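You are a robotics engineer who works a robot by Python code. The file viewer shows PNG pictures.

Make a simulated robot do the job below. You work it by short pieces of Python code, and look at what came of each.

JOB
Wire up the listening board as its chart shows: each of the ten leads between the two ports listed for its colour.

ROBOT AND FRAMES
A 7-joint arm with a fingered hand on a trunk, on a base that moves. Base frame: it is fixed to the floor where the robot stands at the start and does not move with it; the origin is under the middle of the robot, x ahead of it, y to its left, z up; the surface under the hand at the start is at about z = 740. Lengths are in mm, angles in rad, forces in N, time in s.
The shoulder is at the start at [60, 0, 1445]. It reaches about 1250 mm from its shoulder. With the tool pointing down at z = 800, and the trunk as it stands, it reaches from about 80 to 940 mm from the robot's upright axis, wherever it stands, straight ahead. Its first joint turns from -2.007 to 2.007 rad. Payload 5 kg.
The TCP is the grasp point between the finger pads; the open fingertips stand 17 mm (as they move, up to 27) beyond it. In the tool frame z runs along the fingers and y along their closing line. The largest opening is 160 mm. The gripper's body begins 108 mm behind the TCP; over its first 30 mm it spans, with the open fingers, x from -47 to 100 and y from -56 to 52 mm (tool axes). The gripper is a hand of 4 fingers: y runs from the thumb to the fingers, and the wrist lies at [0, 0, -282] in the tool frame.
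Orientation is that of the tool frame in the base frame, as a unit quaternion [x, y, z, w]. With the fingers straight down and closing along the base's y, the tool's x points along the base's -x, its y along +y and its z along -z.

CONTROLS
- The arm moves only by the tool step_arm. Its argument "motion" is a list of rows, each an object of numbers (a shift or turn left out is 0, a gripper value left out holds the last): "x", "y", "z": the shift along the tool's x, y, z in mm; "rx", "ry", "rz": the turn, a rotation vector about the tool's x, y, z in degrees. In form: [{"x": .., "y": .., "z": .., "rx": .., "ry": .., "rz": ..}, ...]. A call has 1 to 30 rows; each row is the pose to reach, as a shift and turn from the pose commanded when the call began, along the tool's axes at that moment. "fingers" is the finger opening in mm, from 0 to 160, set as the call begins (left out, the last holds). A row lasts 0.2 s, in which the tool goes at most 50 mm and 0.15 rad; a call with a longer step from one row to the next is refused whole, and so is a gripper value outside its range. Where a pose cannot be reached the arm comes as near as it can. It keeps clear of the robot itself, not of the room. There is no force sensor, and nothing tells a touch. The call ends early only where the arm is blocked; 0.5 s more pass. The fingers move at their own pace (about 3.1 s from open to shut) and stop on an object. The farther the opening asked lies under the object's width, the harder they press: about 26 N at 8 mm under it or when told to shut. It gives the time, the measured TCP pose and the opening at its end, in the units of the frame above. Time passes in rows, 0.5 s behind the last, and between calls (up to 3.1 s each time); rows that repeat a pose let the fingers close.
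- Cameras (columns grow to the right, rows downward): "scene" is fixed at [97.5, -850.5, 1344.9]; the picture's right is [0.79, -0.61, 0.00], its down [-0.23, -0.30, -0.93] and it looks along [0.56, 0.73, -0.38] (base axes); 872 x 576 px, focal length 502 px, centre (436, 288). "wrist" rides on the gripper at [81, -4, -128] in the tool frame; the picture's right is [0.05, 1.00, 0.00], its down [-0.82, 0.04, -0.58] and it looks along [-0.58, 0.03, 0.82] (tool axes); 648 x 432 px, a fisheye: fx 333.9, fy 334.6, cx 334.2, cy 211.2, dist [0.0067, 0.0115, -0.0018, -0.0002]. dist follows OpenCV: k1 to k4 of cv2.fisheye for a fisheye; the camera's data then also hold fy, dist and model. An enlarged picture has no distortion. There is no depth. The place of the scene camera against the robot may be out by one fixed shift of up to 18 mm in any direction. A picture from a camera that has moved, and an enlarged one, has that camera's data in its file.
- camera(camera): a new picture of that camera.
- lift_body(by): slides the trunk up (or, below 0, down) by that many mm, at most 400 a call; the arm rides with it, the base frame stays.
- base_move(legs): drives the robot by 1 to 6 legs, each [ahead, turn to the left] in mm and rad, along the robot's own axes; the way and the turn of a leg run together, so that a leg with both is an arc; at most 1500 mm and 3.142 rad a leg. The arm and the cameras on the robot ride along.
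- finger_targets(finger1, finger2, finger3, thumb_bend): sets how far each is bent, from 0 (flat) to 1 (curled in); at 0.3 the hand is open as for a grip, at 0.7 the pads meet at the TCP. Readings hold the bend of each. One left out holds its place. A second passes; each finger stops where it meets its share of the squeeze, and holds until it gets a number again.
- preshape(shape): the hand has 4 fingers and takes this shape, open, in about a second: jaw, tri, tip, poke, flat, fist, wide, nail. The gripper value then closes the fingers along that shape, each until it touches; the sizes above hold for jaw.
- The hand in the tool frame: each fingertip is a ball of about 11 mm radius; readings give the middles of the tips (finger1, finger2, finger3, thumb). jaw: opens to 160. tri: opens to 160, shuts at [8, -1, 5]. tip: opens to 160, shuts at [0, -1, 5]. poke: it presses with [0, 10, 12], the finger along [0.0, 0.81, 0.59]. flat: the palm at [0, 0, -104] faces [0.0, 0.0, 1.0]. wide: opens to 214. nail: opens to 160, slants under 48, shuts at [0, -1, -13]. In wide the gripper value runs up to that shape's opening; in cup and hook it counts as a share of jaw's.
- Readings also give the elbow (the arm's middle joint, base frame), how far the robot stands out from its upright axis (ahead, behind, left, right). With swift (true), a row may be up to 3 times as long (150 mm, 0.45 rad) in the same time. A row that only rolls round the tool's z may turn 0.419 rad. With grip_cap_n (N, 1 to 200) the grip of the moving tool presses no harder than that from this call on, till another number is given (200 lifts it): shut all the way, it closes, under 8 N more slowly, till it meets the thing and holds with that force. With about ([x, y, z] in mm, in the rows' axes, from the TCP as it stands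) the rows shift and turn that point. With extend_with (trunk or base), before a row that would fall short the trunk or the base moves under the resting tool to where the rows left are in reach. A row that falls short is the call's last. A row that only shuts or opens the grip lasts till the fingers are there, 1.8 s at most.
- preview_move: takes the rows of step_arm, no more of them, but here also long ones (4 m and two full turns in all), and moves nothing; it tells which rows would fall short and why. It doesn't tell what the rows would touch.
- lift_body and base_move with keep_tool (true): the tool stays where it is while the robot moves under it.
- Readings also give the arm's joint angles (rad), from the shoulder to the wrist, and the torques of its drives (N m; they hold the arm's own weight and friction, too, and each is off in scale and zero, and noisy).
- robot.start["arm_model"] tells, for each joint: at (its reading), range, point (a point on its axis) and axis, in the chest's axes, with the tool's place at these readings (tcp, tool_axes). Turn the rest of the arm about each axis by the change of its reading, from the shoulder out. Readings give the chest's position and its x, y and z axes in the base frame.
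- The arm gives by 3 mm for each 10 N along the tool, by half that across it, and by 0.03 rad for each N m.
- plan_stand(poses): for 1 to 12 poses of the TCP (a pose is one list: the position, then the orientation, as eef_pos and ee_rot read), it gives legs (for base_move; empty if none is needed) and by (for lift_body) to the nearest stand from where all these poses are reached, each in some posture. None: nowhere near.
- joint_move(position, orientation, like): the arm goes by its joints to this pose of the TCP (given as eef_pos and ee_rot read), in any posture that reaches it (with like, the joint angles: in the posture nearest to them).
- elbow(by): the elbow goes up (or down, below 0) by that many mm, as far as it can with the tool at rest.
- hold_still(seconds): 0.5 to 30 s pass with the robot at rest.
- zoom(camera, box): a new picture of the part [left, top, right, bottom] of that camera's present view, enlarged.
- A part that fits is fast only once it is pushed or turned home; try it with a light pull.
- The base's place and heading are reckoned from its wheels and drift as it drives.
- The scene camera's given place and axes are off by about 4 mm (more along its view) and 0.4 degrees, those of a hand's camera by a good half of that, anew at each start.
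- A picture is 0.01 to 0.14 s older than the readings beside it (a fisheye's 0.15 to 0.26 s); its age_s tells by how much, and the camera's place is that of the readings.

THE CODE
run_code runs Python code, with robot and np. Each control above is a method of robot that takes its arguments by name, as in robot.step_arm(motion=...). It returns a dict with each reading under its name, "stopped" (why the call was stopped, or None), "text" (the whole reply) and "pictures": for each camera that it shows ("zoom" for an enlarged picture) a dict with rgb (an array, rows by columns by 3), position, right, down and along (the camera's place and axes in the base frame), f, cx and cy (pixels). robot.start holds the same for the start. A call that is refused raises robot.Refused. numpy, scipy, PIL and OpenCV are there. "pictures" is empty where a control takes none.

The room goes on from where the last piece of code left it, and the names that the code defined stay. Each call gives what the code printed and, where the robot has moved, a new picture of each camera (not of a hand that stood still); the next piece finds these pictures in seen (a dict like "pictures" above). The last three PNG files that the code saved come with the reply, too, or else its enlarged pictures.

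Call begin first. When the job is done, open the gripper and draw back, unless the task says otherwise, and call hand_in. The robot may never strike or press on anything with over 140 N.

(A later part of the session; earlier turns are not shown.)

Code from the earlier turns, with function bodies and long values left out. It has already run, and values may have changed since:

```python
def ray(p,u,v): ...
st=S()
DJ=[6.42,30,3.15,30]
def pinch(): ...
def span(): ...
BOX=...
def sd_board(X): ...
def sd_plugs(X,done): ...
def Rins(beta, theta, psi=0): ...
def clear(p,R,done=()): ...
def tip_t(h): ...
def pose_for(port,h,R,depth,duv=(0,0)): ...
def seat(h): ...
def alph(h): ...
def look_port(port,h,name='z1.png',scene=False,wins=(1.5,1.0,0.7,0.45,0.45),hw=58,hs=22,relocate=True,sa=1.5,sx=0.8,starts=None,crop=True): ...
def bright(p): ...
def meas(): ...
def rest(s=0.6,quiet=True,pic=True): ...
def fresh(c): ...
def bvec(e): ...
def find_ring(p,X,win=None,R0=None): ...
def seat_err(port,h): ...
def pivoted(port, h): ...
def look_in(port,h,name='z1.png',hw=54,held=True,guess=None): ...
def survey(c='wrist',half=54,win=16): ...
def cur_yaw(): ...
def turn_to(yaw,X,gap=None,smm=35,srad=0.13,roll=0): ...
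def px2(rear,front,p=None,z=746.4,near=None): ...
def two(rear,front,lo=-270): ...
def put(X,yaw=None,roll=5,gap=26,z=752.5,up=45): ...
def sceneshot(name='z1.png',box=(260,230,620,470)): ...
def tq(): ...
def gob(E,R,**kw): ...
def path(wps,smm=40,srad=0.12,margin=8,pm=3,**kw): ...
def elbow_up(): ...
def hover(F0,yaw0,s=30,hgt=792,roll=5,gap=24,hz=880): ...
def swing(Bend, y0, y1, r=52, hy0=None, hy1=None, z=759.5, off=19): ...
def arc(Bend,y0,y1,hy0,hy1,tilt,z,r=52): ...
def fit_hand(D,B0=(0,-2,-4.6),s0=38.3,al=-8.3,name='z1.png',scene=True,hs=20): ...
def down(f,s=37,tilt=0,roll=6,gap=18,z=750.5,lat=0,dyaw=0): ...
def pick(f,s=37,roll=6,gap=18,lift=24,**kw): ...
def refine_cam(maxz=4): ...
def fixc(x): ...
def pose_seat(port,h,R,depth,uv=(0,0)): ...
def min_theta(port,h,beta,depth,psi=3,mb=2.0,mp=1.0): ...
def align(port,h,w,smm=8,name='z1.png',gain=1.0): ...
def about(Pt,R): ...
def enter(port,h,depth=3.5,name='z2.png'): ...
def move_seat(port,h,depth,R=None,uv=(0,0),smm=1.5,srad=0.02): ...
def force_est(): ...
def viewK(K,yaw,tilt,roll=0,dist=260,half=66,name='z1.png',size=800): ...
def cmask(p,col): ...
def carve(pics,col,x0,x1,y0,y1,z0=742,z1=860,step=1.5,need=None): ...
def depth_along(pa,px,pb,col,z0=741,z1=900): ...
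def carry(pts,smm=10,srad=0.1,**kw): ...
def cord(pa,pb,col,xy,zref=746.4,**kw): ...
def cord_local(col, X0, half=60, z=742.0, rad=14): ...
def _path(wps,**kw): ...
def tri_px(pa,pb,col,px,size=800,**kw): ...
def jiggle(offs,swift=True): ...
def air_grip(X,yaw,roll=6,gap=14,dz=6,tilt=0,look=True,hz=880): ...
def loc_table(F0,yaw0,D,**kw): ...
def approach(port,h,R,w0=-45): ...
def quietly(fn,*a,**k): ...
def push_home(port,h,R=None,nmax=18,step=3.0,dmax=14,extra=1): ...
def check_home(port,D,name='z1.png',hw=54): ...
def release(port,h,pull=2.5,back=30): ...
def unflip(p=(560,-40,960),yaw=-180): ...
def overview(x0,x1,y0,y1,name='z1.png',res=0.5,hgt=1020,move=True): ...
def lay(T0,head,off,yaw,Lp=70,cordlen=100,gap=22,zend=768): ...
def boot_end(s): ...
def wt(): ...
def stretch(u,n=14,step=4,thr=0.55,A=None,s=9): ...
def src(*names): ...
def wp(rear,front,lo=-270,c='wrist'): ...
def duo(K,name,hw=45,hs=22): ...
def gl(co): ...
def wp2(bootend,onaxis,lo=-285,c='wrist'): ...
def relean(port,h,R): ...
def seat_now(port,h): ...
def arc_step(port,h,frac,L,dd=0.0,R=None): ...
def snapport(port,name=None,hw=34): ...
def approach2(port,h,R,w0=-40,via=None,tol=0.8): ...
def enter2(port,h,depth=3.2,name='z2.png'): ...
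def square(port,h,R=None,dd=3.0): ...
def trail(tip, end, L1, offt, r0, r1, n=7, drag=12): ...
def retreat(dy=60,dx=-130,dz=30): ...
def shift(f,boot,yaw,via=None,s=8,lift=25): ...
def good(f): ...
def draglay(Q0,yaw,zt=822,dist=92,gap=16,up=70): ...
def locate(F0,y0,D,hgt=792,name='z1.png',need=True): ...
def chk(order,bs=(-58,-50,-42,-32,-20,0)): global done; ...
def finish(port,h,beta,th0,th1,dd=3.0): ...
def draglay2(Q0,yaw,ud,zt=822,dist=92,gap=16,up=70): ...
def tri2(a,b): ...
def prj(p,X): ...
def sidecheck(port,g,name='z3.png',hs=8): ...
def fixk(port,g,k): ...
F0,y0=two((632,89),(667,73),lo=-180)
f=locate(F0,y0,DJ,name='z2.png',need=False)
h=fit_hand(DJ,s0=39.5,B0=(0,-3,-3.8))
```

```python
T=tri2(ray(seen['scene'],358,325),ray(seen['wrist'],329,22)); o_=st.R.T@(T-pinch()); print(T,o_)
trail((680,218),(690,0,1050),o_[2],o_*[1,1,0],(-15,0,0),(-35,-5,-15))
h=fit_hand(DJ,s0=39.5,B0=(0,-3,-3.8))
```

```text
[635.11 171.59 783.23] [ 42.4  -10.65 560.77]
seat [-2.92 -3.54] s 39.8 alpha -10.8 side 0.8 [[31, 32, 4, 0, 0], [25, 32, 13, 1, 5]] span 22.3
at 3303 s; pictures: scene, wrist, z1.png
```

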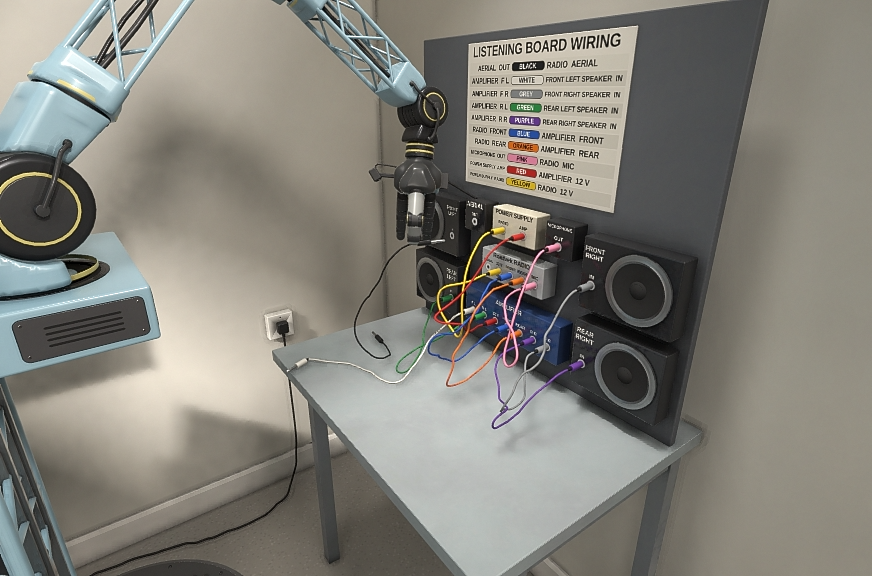

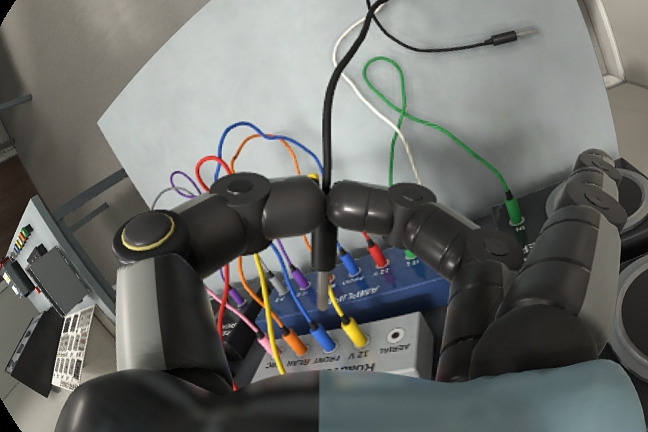

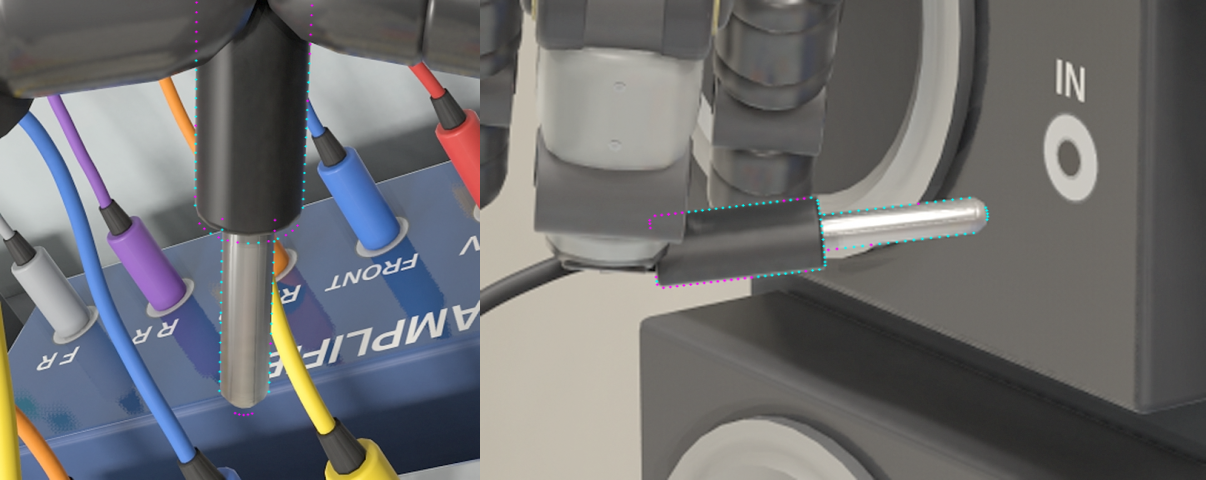

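```python
port='rAER'; beta=-46
h['Ft']=h['Ft']-1.2*h['at']
elbow_up()
carry([([700,40,1020],(-20,-4,-30))],smm=15)
h=approach2(port,h,Rins(beta,2.5,2),w0=-25,via=(-50,15,-35))
z=sidecheck(port,h)
```

```text
ring 17.70/120 tip-port u,v,w [  1.56  -2.68 -26.22] axis u,v deg [-11.2    7.04] | seat [-3.02 -3.54] s 38.7 alpha -10.6 side 0.6 shift [-0.1  -0.73 -0.46] [[28, 31, 12, 0, 0]] span 22.3
ring 17.78/119 tip-port u,v,w [  0.47   0.41 -13.75] axis u,v deg [-11.27   7.01] | seat [-3.   -3.54] s 38.5 alpha -10.7 side 0.6 shift [-0.04  0.47 -0.02] [[31, 22, 9, 0, 5]] span 22.3
ring 17.80/106 tip-port u,v,w [ 0.32  0.54 -3.59] axis u,v deg [-10.95   7.1 ] | seat [-2.82 -3.53] s 38.5 alpha -10.4 side 0.4 shift [-0.83 -0.03  0.08] [[30, 24, 11, 0, 5]] span 22.3
at 3315 s; pictures: scene, wrist, z1.png, z3.png
```

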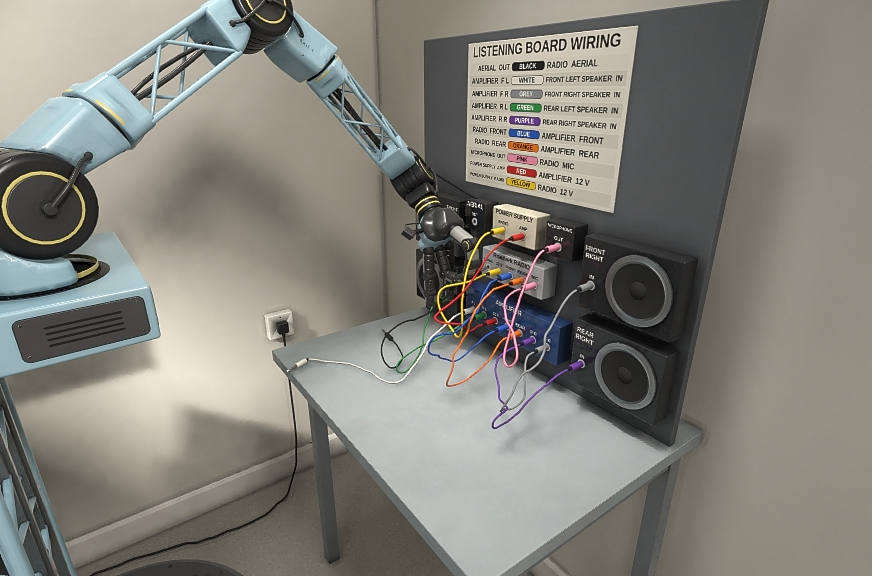

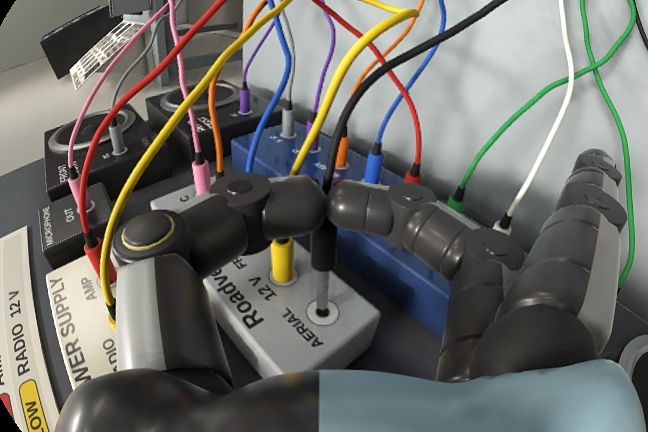

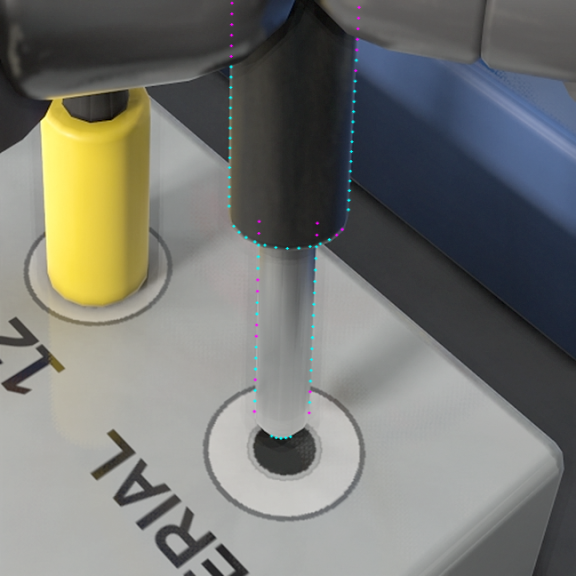

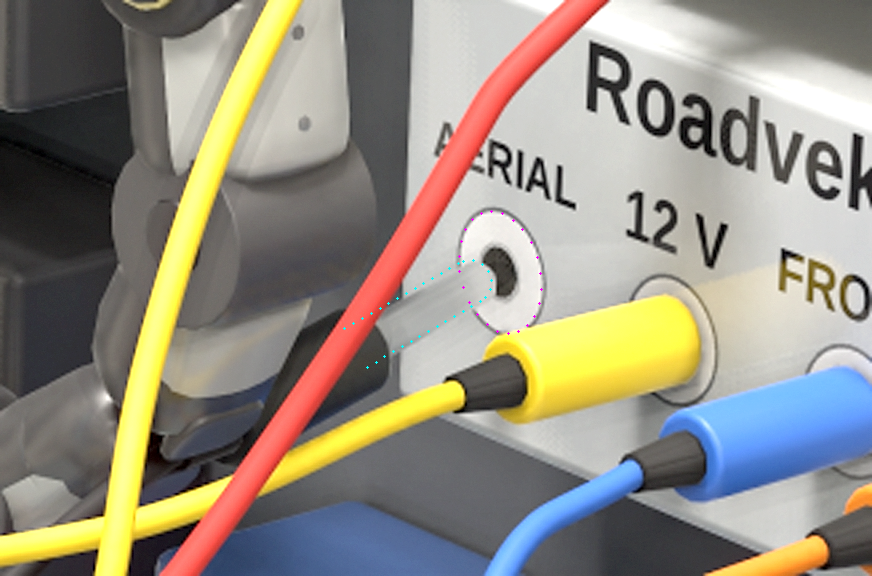

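```python
h=fixk(port,h,0.5)
g=enter2(port,h,depth=4.2)
```

```text
ring 17.79/106 tip-port u,v,w [ 0.5   0.34 -3.34] axis u,v deg [-10.76   6.9 ] | seat [-2.84 -3.54] s 38.7 alpha -10.2 side 0.4 shift [-0.85 -0.03  0.07] [[30, 26, 11, 0, 5]] span 22.3
ring 17.64/105 tip-port u,v,w [-0.69  0.4   5.46] axis u,v deg [-9.84  7.92] | seat [-2.72 -3.55] s 38.8 alpha -10.2 side -0.9 shift [-0.26 -1.32 -0.71] [[32, 25, 13, 0, 0]] span 22.3
wrist torque change 0.0 clear 1.2
at 3318 s; pictures: scene, wrist, z1.png, z2.png
```

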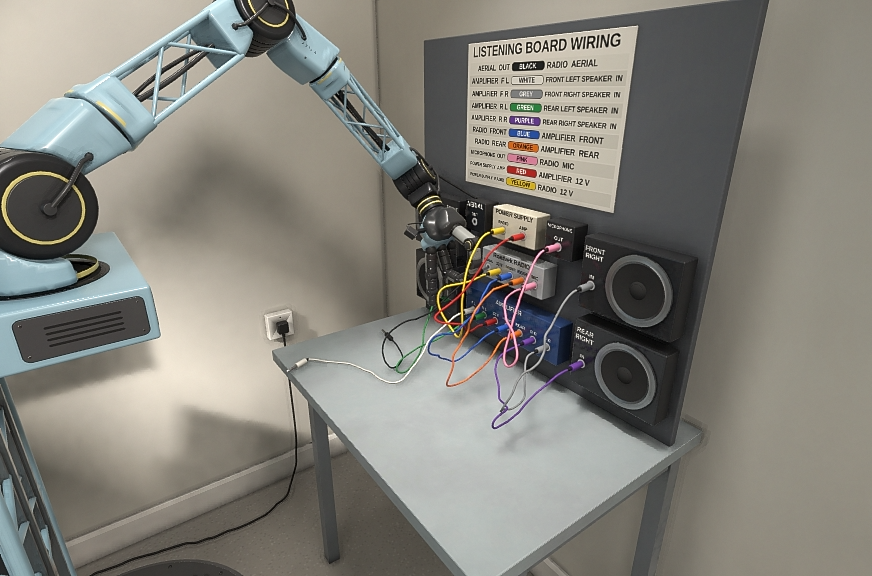

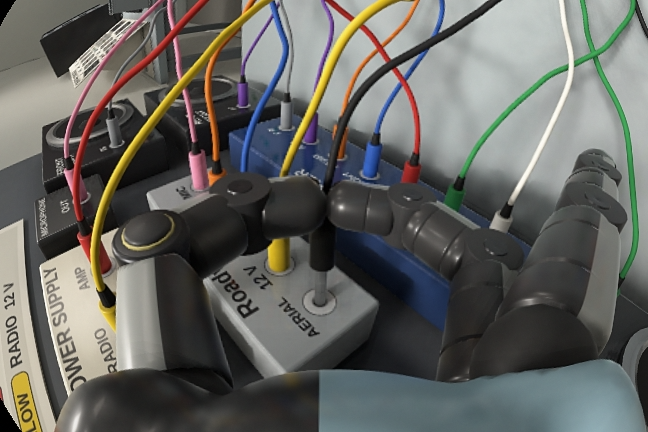

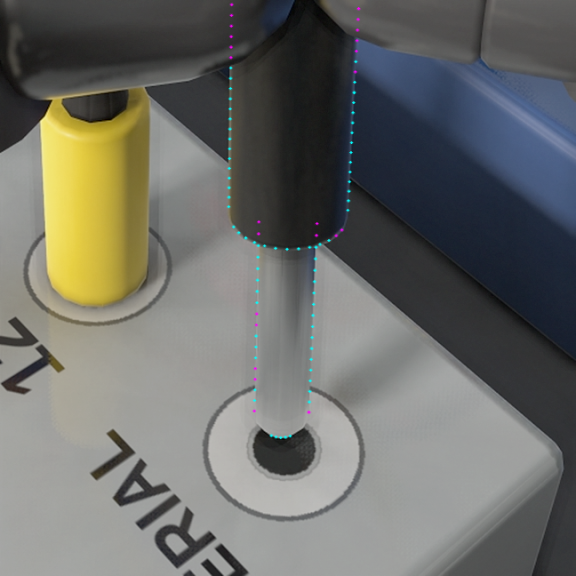

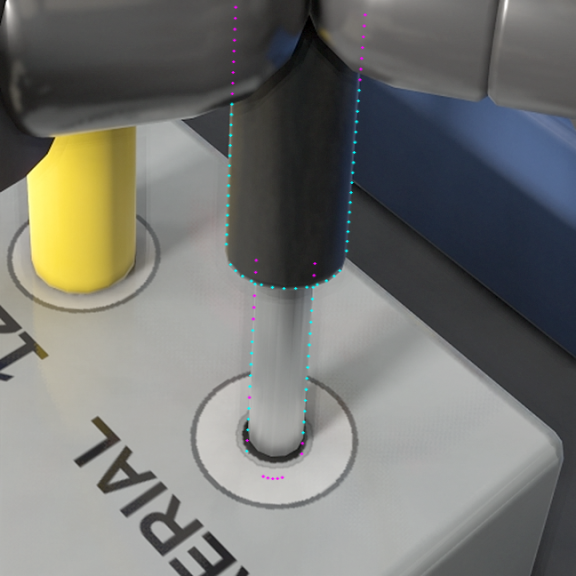

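```python
h=g; g=finish(port,h,beta,6.5,15,dd=2.5)
```

```text
seat [  6.9   -7.33 -61.5 ] clear 9.9 [-0.87, -43.33, -4.75, -9.89, -1.15, 0.81, -0.31] defl [-1.11 -0.43 -2.68] span 22.3
seat [  2.86  -2.41 -61.95] clear 10.4 [-1.08, -42.25, -5.59, -10.04, -1.19, 0.8, -0.2] defl [-1.81  0.17 -1.43] span 22.3
seat [  0.18  -1.64 -61.51] clear 10.6 [-0.99, -42.56, -4.75, -9.86, -1.16, 0.88, -0.22] defl [-2.09  0.   -3.07] span 22.3
ring 106 body gap 21.5 axis u,v deg [-0.23 -0.91] seat u,v,w [  0.67   0.52 -60.8 ] s 39.3 [[27, 0, 13, 0, 0]] span 22.3
start gap 20.7 axis [ 0.2  -0.77] [[20, 0, 12, 0, 0]]
gap 18.8 give 0.5 seat [  0.45  -0.07 -58.37] tq 0.5 clear [29.  25.9] inl [20, 10] span 23.5
gap 17.9 give 1.4 seat [  0.42   0.29 -56.25] tq 0.9 clear [26.5 24.5] inl [18, 10] span 24.0
gap 14.9 give 1.8 seat [ -0.36   0.62 -53.63] tq 0.7 clear [23.6 22.3] inl [18, 11] span 24.0
gap 11.7 give 1.1 seat [  0.1   -0.56 -49.97] tq 1.2 clear [20.8 22.1] inl [14, 12] span 24.0
gap 10.0 give 2.2 seat [  0.4   -0.77 -48.02] tq 2.2 clear [18.6 21.2] inl [15, 11] span 24.0
gap 7.2 give 2.4 seat [  0.26  -0.01 -45.25] tq 2.2 clear [15.6 20.5] inl [16, 12] span 24.0
gap 4.6 give 2.6 seat [  0.64  -0.   -42.44] tq 2.2 clear [13.5 20.4] inl [14, 12] span 24.0
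gap 2.4 give 3.3 seat [  0.45  -0.12 -40.14] tq 2.5 clear [11.3 19.5] inl [15, 12] span 24.0
gap -0.4 give 3.5 seat [  0.34   0.09 -37.35] tq 3.2 clear [ 9.  19.8] inl [14, 12] span 24.0
gap -0.4 give 5.5 seat [  0.46  -0.05 -37.3 ] tq 4.7 clear [ 8.9 19.9] inl [14, 13] span 24.0
light pull: tq 1.1 gap 0.1
rAER ring 77 gap -0.44 [[39, 0, 11, 0, 0]]
['sRR', 'aFR', 'aRR', 'sFR', 'rMIC', 'MIC', 'aREAR', 'rREAR', 'aFRONT', 'rFRONT', 'a12', 'pAMP', 'r12', 'pRADIO', 'aRL', 'aFL', 'sRL', 'rAER']
at 3348 s; pictures: scene, wrist, z3.png, z1.png
```

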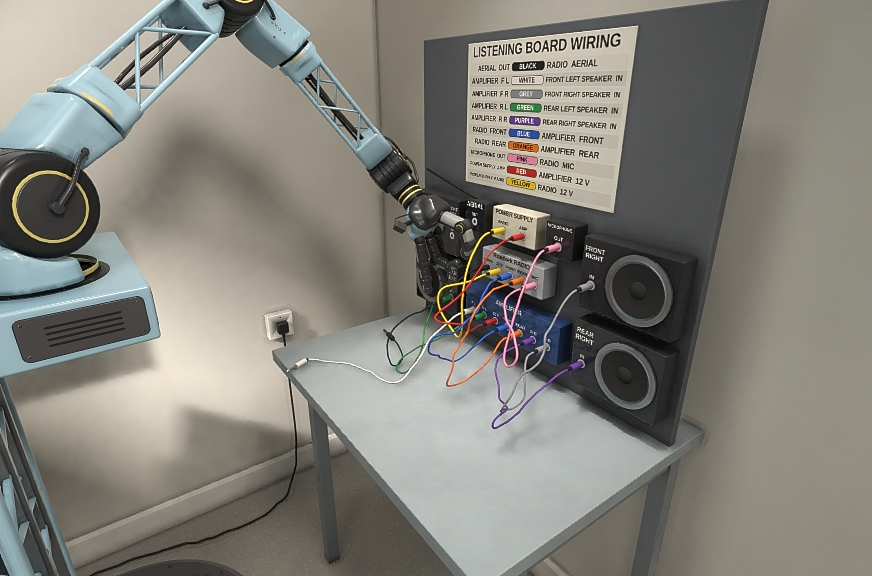

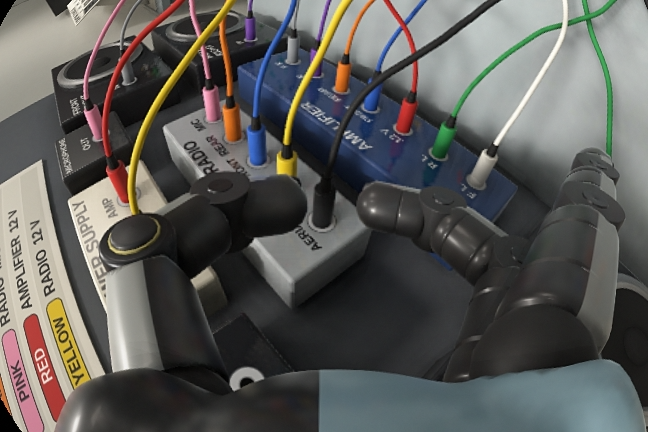

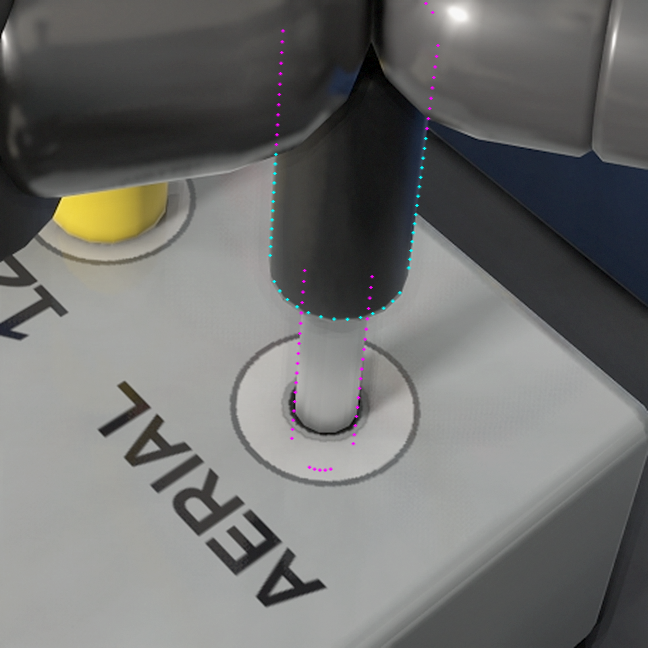

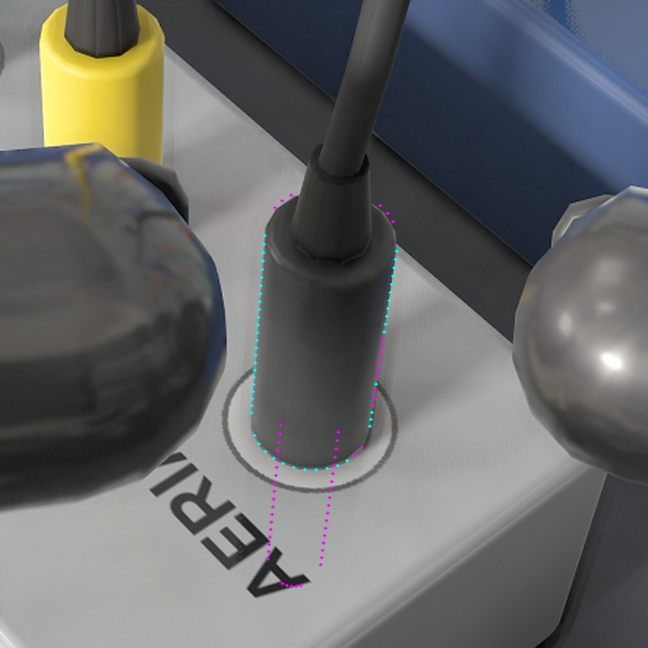

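```python
retreat(dy=60,dx=-120,dz=45)
z=overview(430,820,-100,270,hgt=1040)
sceneshot('z2.png',[260,260,500,420])
```

```text
at 3360 s; pictures: scene, wrist, z1.png, z2.png
```

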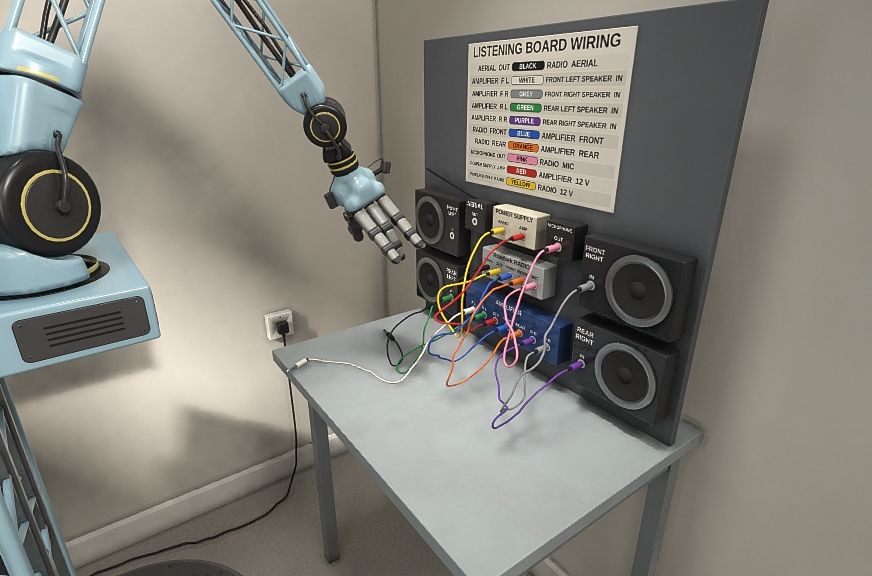

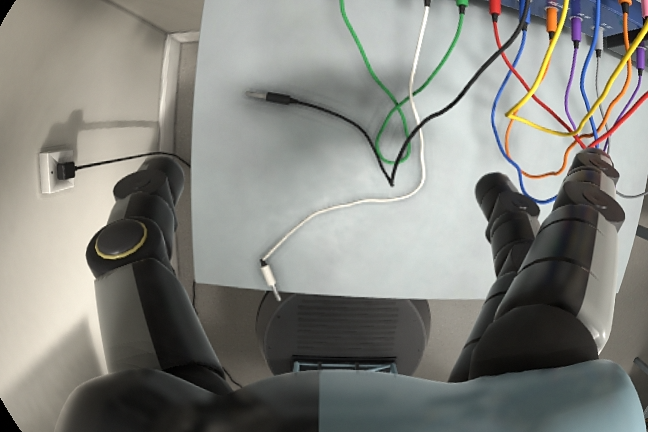

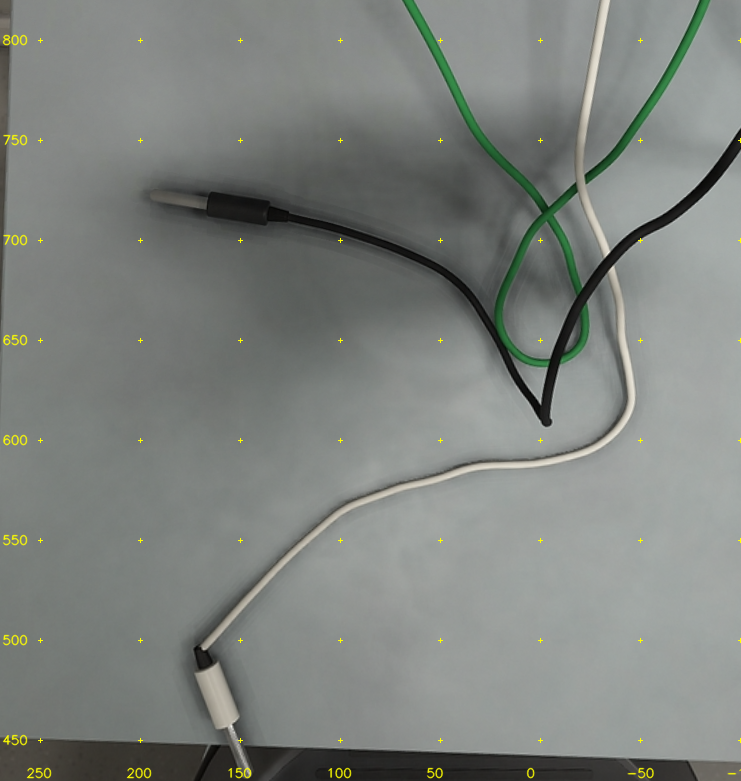

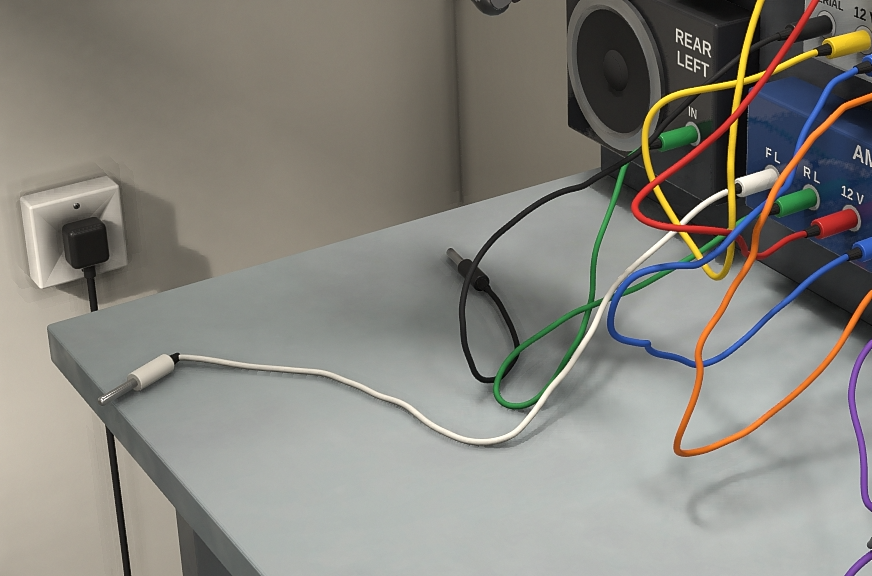

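```python
turn_to(-90,[640,130,1020],24); turn_to(0,[650,150,990],24); turn_to(82,[690,160,930],24)
F0,y0=two((712,126),(718,166),lo=-180)
f=locate(F0,y0,DJ,name='z2.png',need=False)
```

```text
q [0.084, 1.021, 0.38, 1.691, -0.524, 0.616, -2.402]
[718.84 166.84 746.38] 80.9 [[40, 31, 11, 0, 4]]
at 3372 s; pictures: scene, wrist, z1.png, z2.png
```

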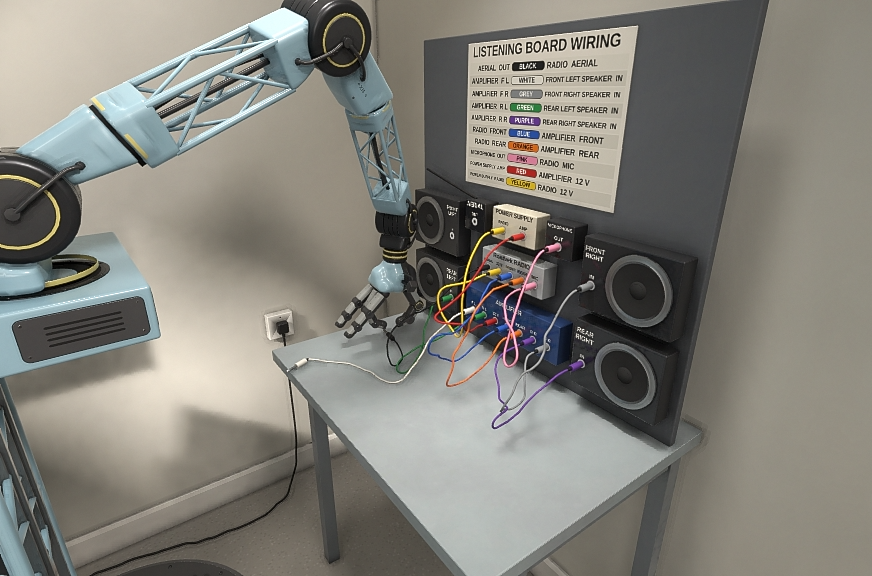

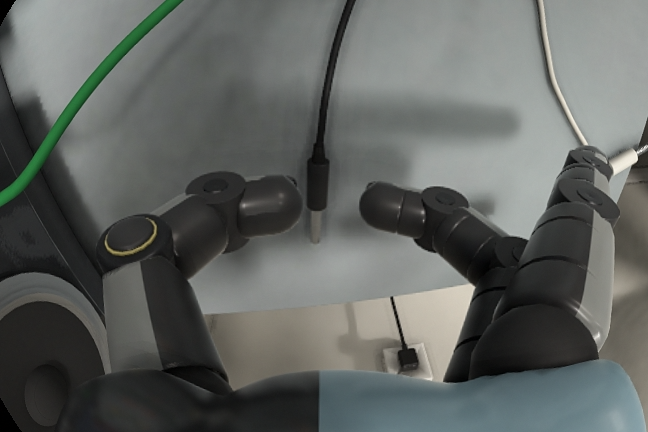

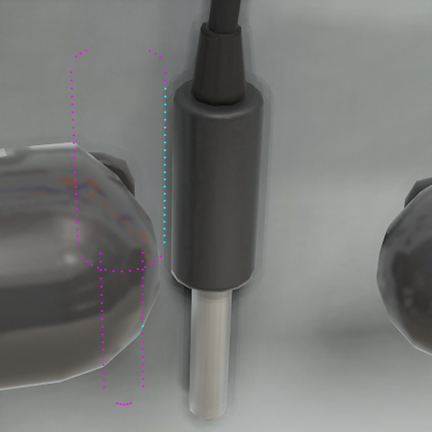

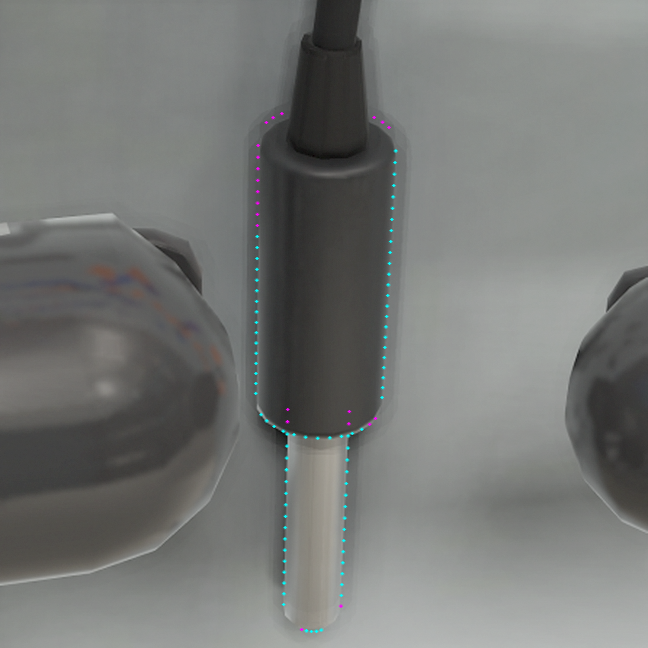

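```python
pick(f,s=36.5,gap=18)
carry([([695,125,860],(65,0,0)),([685,90,970],(15,-5,-5)),([690,30,1060],(-35,-5,-12))],smm=13); rest(1.0)
h=fit_hand(DJ,s0=39,B0=(0,-3,-3.8))
port='AER'
for beta in (-20,-32,-42,-50):
    print(port,beta,[min_theta(port,h,beta,d) for d in (5,15,31)])
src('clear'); print(BOX if len(str(BOX))<2500 else str(BOX)[:2500])
sceneshot('z2.png',[410,150,530,250])
```

```text
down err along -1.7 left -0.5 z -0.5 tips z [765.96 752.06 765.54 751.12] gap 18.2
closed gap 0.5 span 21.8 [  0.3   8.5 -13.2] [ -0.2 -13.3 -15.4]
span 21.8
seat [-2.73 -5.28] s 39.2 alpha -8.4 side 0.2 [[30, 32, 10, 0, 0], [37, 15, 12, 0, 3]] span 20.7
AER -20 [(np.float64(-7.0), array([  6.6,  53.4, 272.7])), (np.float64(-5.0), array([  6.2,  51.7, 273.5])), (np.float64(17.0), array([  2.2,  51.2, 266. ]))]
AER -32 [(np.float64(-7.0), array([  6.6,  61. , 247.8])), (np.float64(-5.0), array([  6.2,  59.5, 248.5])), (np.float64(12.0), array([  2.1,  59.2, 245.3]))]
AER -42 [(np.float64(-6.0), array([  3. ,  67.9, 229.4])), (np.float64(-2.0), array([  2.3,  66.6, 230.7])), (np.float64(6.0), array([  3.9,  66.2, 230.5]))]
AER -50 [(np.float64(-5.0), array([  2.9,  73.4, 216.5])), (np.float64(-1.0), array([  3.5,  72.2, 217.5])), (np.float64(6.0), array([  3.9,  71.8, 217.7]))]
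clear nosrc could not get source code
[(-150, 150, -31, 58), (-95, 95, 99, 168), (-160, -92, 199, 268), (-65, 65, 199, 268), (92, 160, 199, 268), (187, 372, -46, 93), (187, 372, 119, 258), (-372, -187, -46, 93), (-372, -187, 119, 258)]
at 3387 s; pictures: scene, wrist, z1.png, z2.png
```

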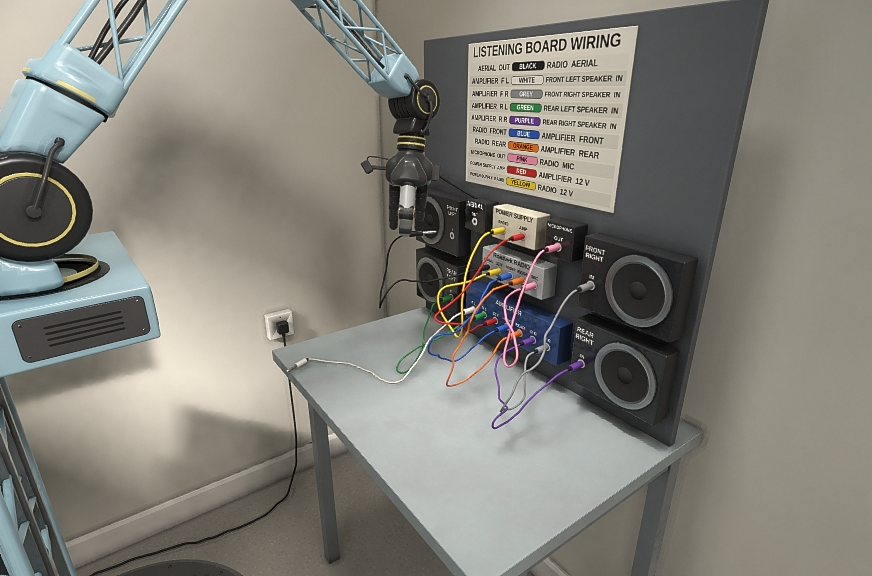

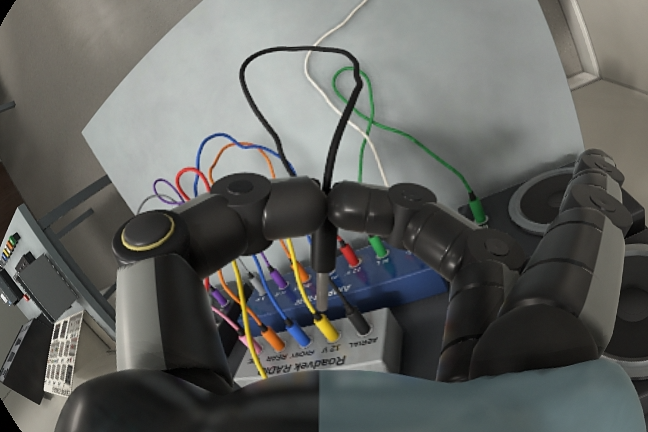

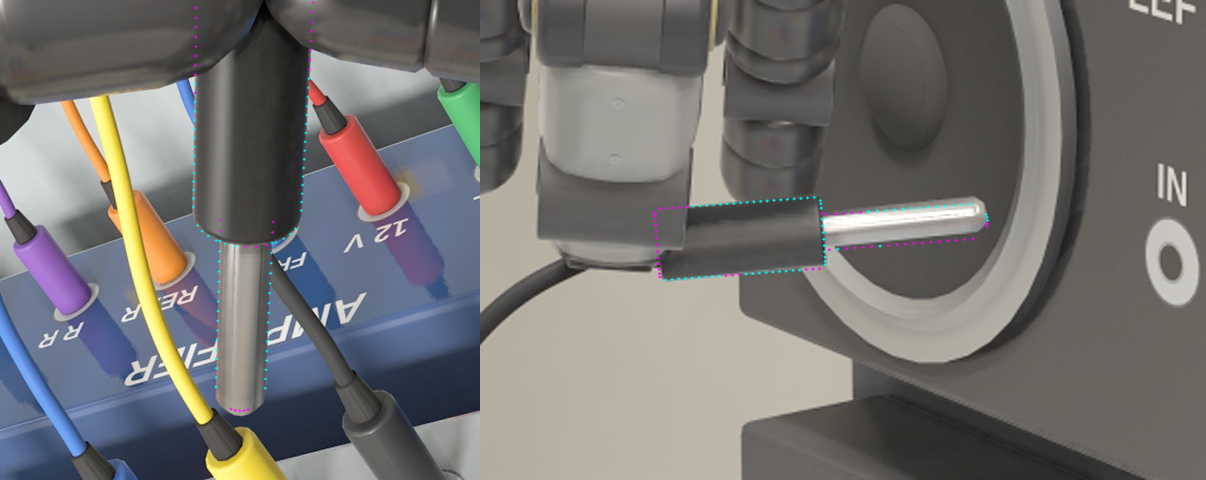

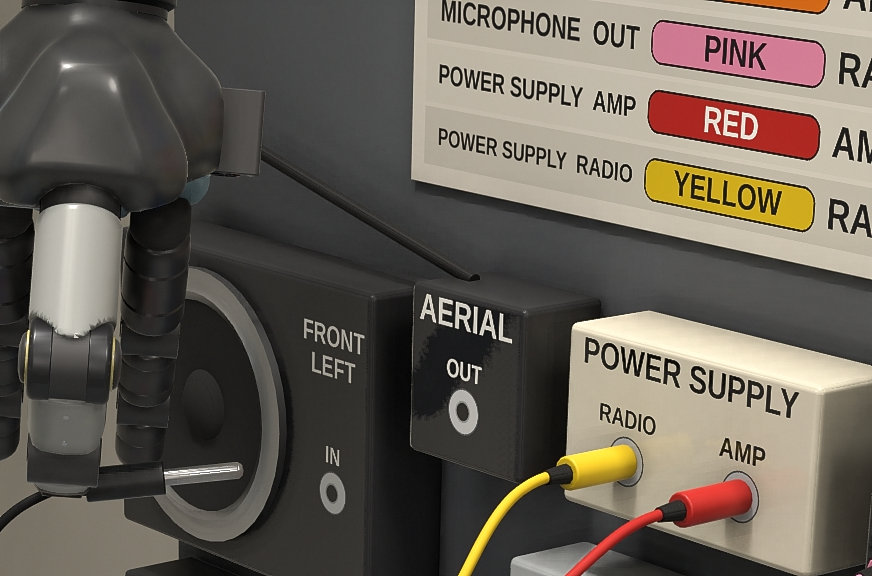

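```python
beta=-42
elbow_up()
h=approach2(port,h,Rins(beta,-2,2),w0=-25,via=(-35,15,-40))
z=sidecheck(port,h)
```

```text
ring 17.80/120 tip-port u,v,w [ -0.94  -1.84 -27.26] axis u,v deg [-6.55  3.65] | seat [-2.75 -5.29] s 40.1 alpha -9.0 side 0.6 shift [ 0.18 -0.11  0.15] [[30, 31, 11, 0, 3]] span 20.7
ring 17.83/112 tip-port u,v,w [ -0.54   0.14 -12.27] axis u,v deg [-6.41  3.8 ] | seat [-2.74 -5.29] s 40.1 alpha -9.1 side 0.5 shift [0.1  0.4  0.27] [[33, 29, 11, 0, 0]] span 20.7
ring 17.84/106 tip-port u,v,w [ 1.51  0.41 -3.61] axis u,v deg [-6.41  3.84] | seat [-2.75 -5.3 ] s 40.1 alpha -9.1 side 0.5 shift [0.05 0.25 0.3 ] [[32, 26, 11, 0, 0]] span 20.7
ring 17.70/105 tip-port u,v,w [ 0.79 -0.14 -2.48] axis u,v deg [-6.38  3.8 ] | seat [-2.69 -5.28] s 40.1 alpha -9.0 side 0.5 shift [ 0.59 -0.05 -0.43] [[33, 27, 11, 0, 0]] span 20.7
ring 17.76/106 tip-port u,v,w [-0.16 -0.18 -3.34] axis u,v deg [-6.46  3.83] | seat [-2.71 -5.29] s 40.2 alpha -9.1 side 0.5 shift [-0.23 -1.6  -0.11] [[33, 29, 11, 0, 0]] span 20.7
at 3397 s; pictures: scene, wrist, z1.png, z3.png
```

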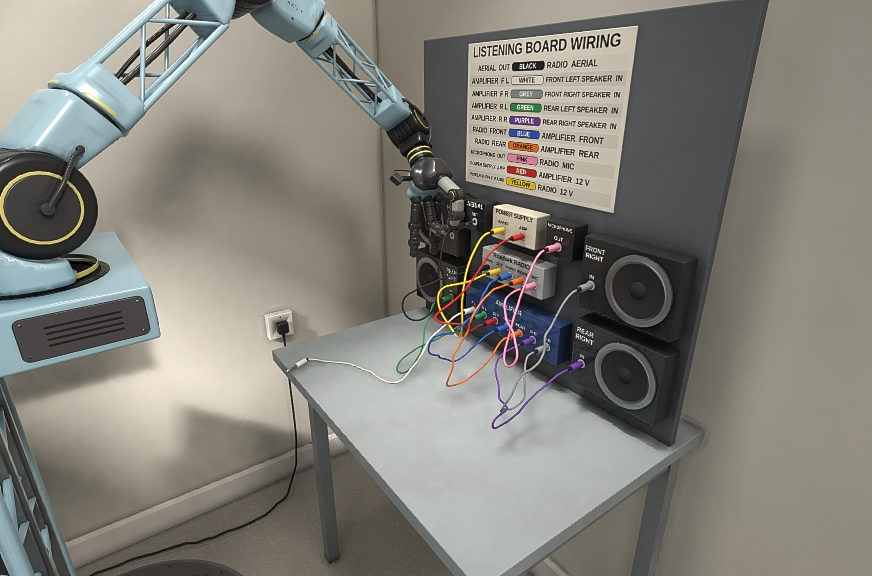

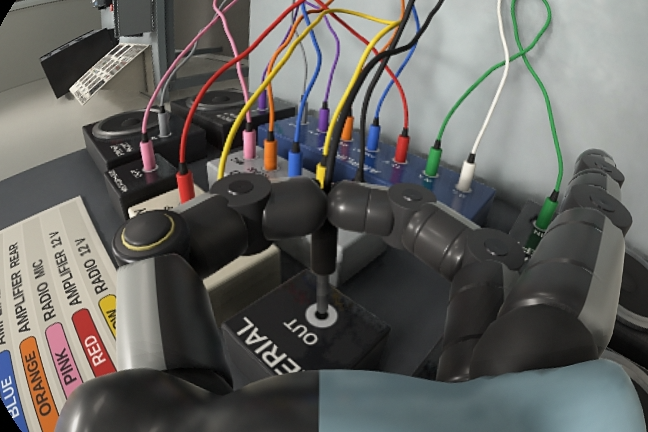

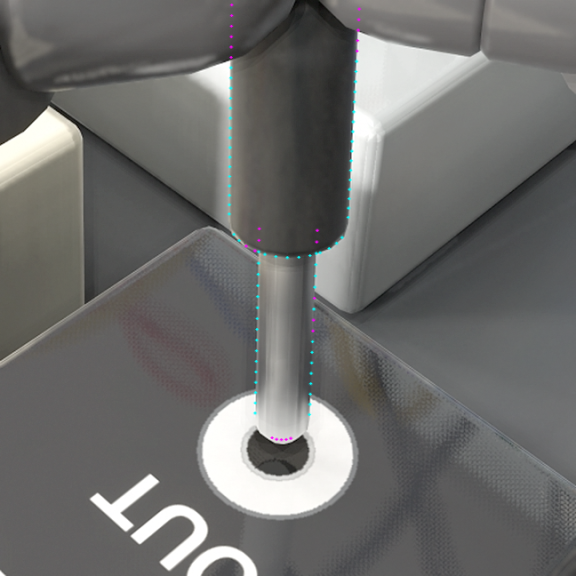

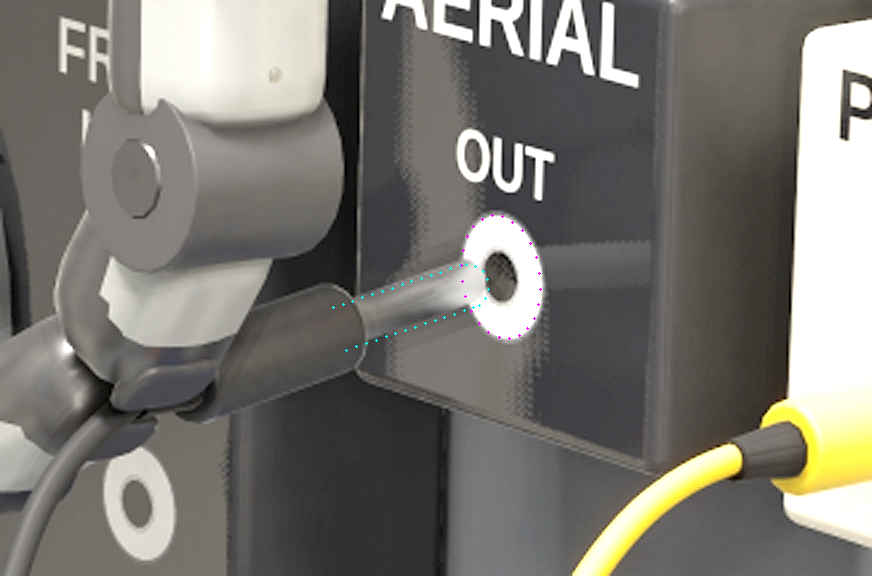

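```python
h=fixk(port,h,-0.6)
g=enter2(port,h,depth=4.2)
```

```text
ring 17.76/106 tip-port u,v,w [-0.46  0.18 -3.62] axis u,v deg [-6.72  4.12] | seat [-2.71 -5.29] s 39.9 alpha -9.4 side 0.5 shift [-0.23 -1.6  -0.12] [[32, 28, 12, 0, 1]] span 20.7
ring 17.89/105 tip-port u,v,w [-0.83  1.    3.84] axis u,v deg [-7.02  3.71] | seat [-2.68 -5.27] s 39.7 alpha -9.4 side 1.0 shift [-1.31 -0.95  0.55] [[32, 24, 12, 0, 0]] span 20.7
wrist torque change 0.2 clear 13.9
at 3400 s; pictures: scene, wrist, z1.png, z2.png
```

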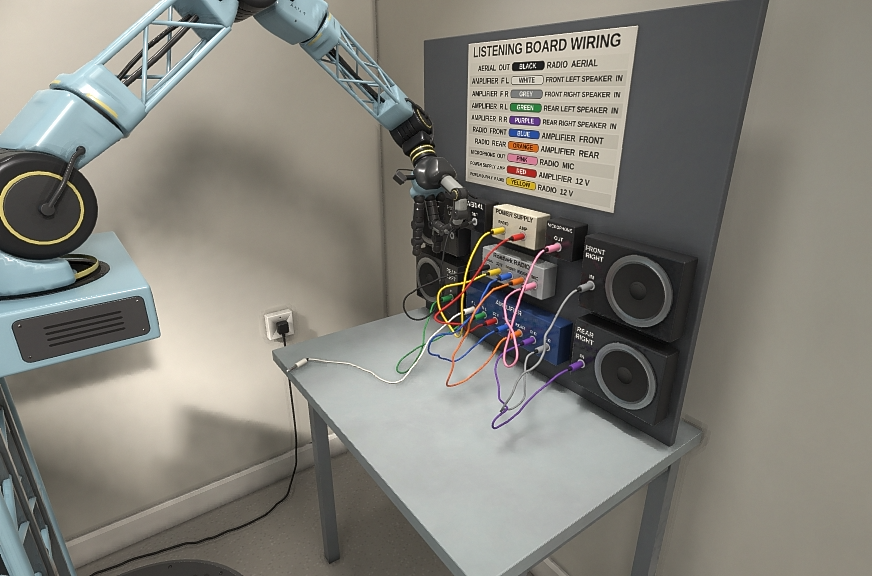

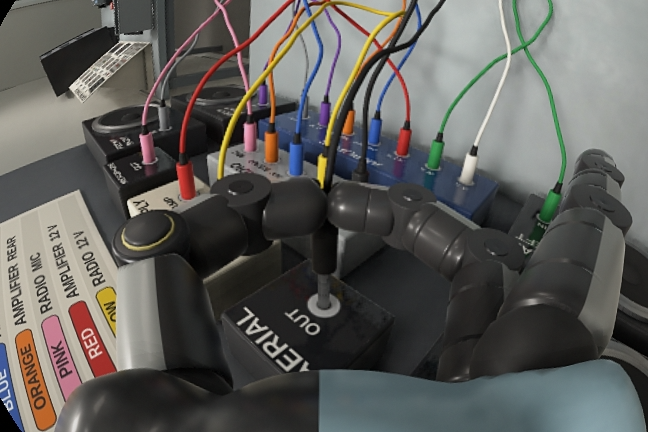

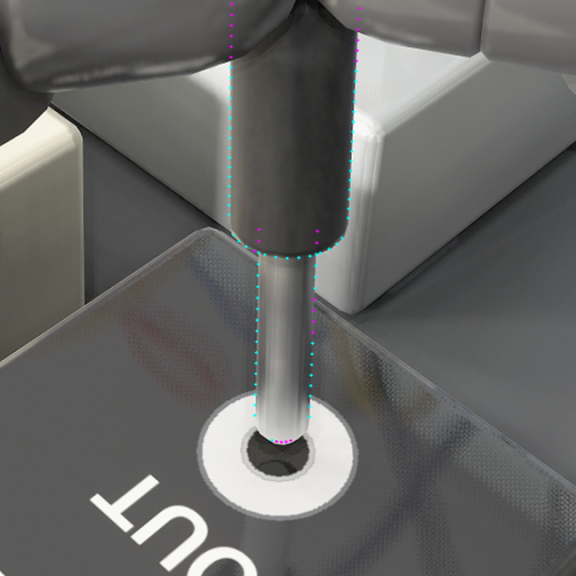

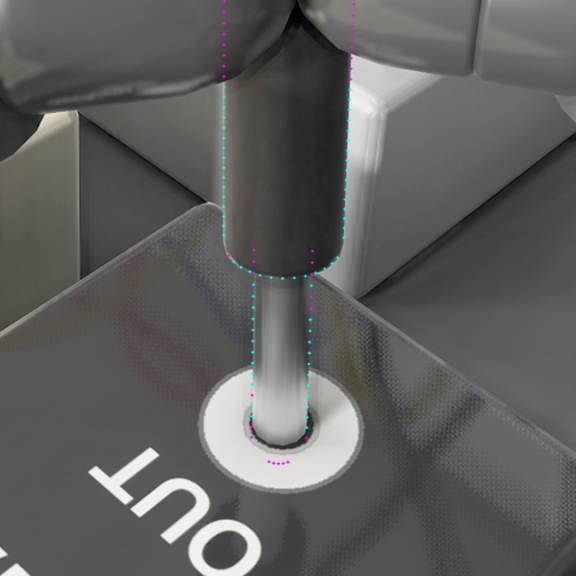

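```python
h=g; g=finish(port,h,beta,2,10,dd=3)
```

```text
seat [  1.87  -3.72 -62.39] clear 19.3 [-0.69, -42.77, -2.48, -11.56, -1.28, 0.66, -0.28] defl [-1.44 -0.19 -2.09] span 20.7
seat [ -1.53   0.08 -60.88] clear 17.9 [-1.12, -43.11, -2.58, -11.26, -1.26, 0.63, -0.23] defl [-1.24  1.34 -2.02] span 20.7
ring 106 body gap 21.5 axis u,v deg [-1.12 -0.2 ] seat u,v,w [  1.56   0.38 -61.43] s 39.9 [[27, 0, 12, 0, 0]] span 20.7
start gap 19.9 axis [-0.96  0.03] [[26, 0, 12, 0, 0]]
gap 18.1 give 1.0 seat [  0.16   0.04 -58.75] tq 0.7 clear [26.1 69.6] inl [24, 10] span 23.1
gap 16.8 give 2.9 seat [ -1.5    1.3  -57.73] tq 0.8 clear [25.2 68.3] inl [24, 12] span 23.1
gap 13.7 give 2.5 seat [ -1.01   1.01 -54.43] tq 0.9 clear [21.9 68. ] inl [23, 12] span 23.1
gap 12.1 give 2.7 seat [  0.01  -0.38 -51.63] tq 0.9 clear [19.  66.3] inl [23, 10] span 23.1
gap 11.3 give 3.9 seat [  0.75  -0.02 -49.83] tq 2.0 clear [17.3 64.3] inl [21, 11] span 23.0
gap 9.5 give 4.2 seat [  0.43  -0.08 -47.36] tq 3.1 clear [14.6 67.7] inl [24, 12] span 24.2
gap 5.5 give 3.6 seat [ -0.88   0.6  -43.72] tq 2.7 clear [10.7 67.4] inl [22, 10] span 24.2
gap 2.2 give 4.0 seat [ -1.09   0.97 -41.09] tq 2.2 clear [ 8.1 67.6] inl [24, 12] span 24.2
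gap 0.3 give 3.8 seat [ -0.09  -0.74 -37.92] tq 2.8 clear [ 5.  65.8] inl [16, 12] span 24.7
gap 0.4 give 5.7 seat [  0.22  -0.64 -37.85] tq 3.8 clear [ 4.9 65.5] inl [18, 12] span 24.7
gap 0.1 give 7.0 seat [  0.41  -0.39 -37.21] tq 5.5 clear [ 4.  67.3] inl [17, 13] span 24.7
light pull: tq 0.8 gap 0.4
AER ring 83 gap -0.27 [[47, 0, 13, 1, 0]]
['sRR', 'aFR', 'aRR', 'sFR', 'rMIC', 'MIC', 'aREAR', 'rREAR', 'aFRONT', 'rFRONT', 'a12', 'pAMP', 'r12', 'pRADIO', 'aRL', 'aFL', 'sRL', 'rAER', 'AER']
at 3429 s; pictures: scene, wrist, z3.png, z1.png
```

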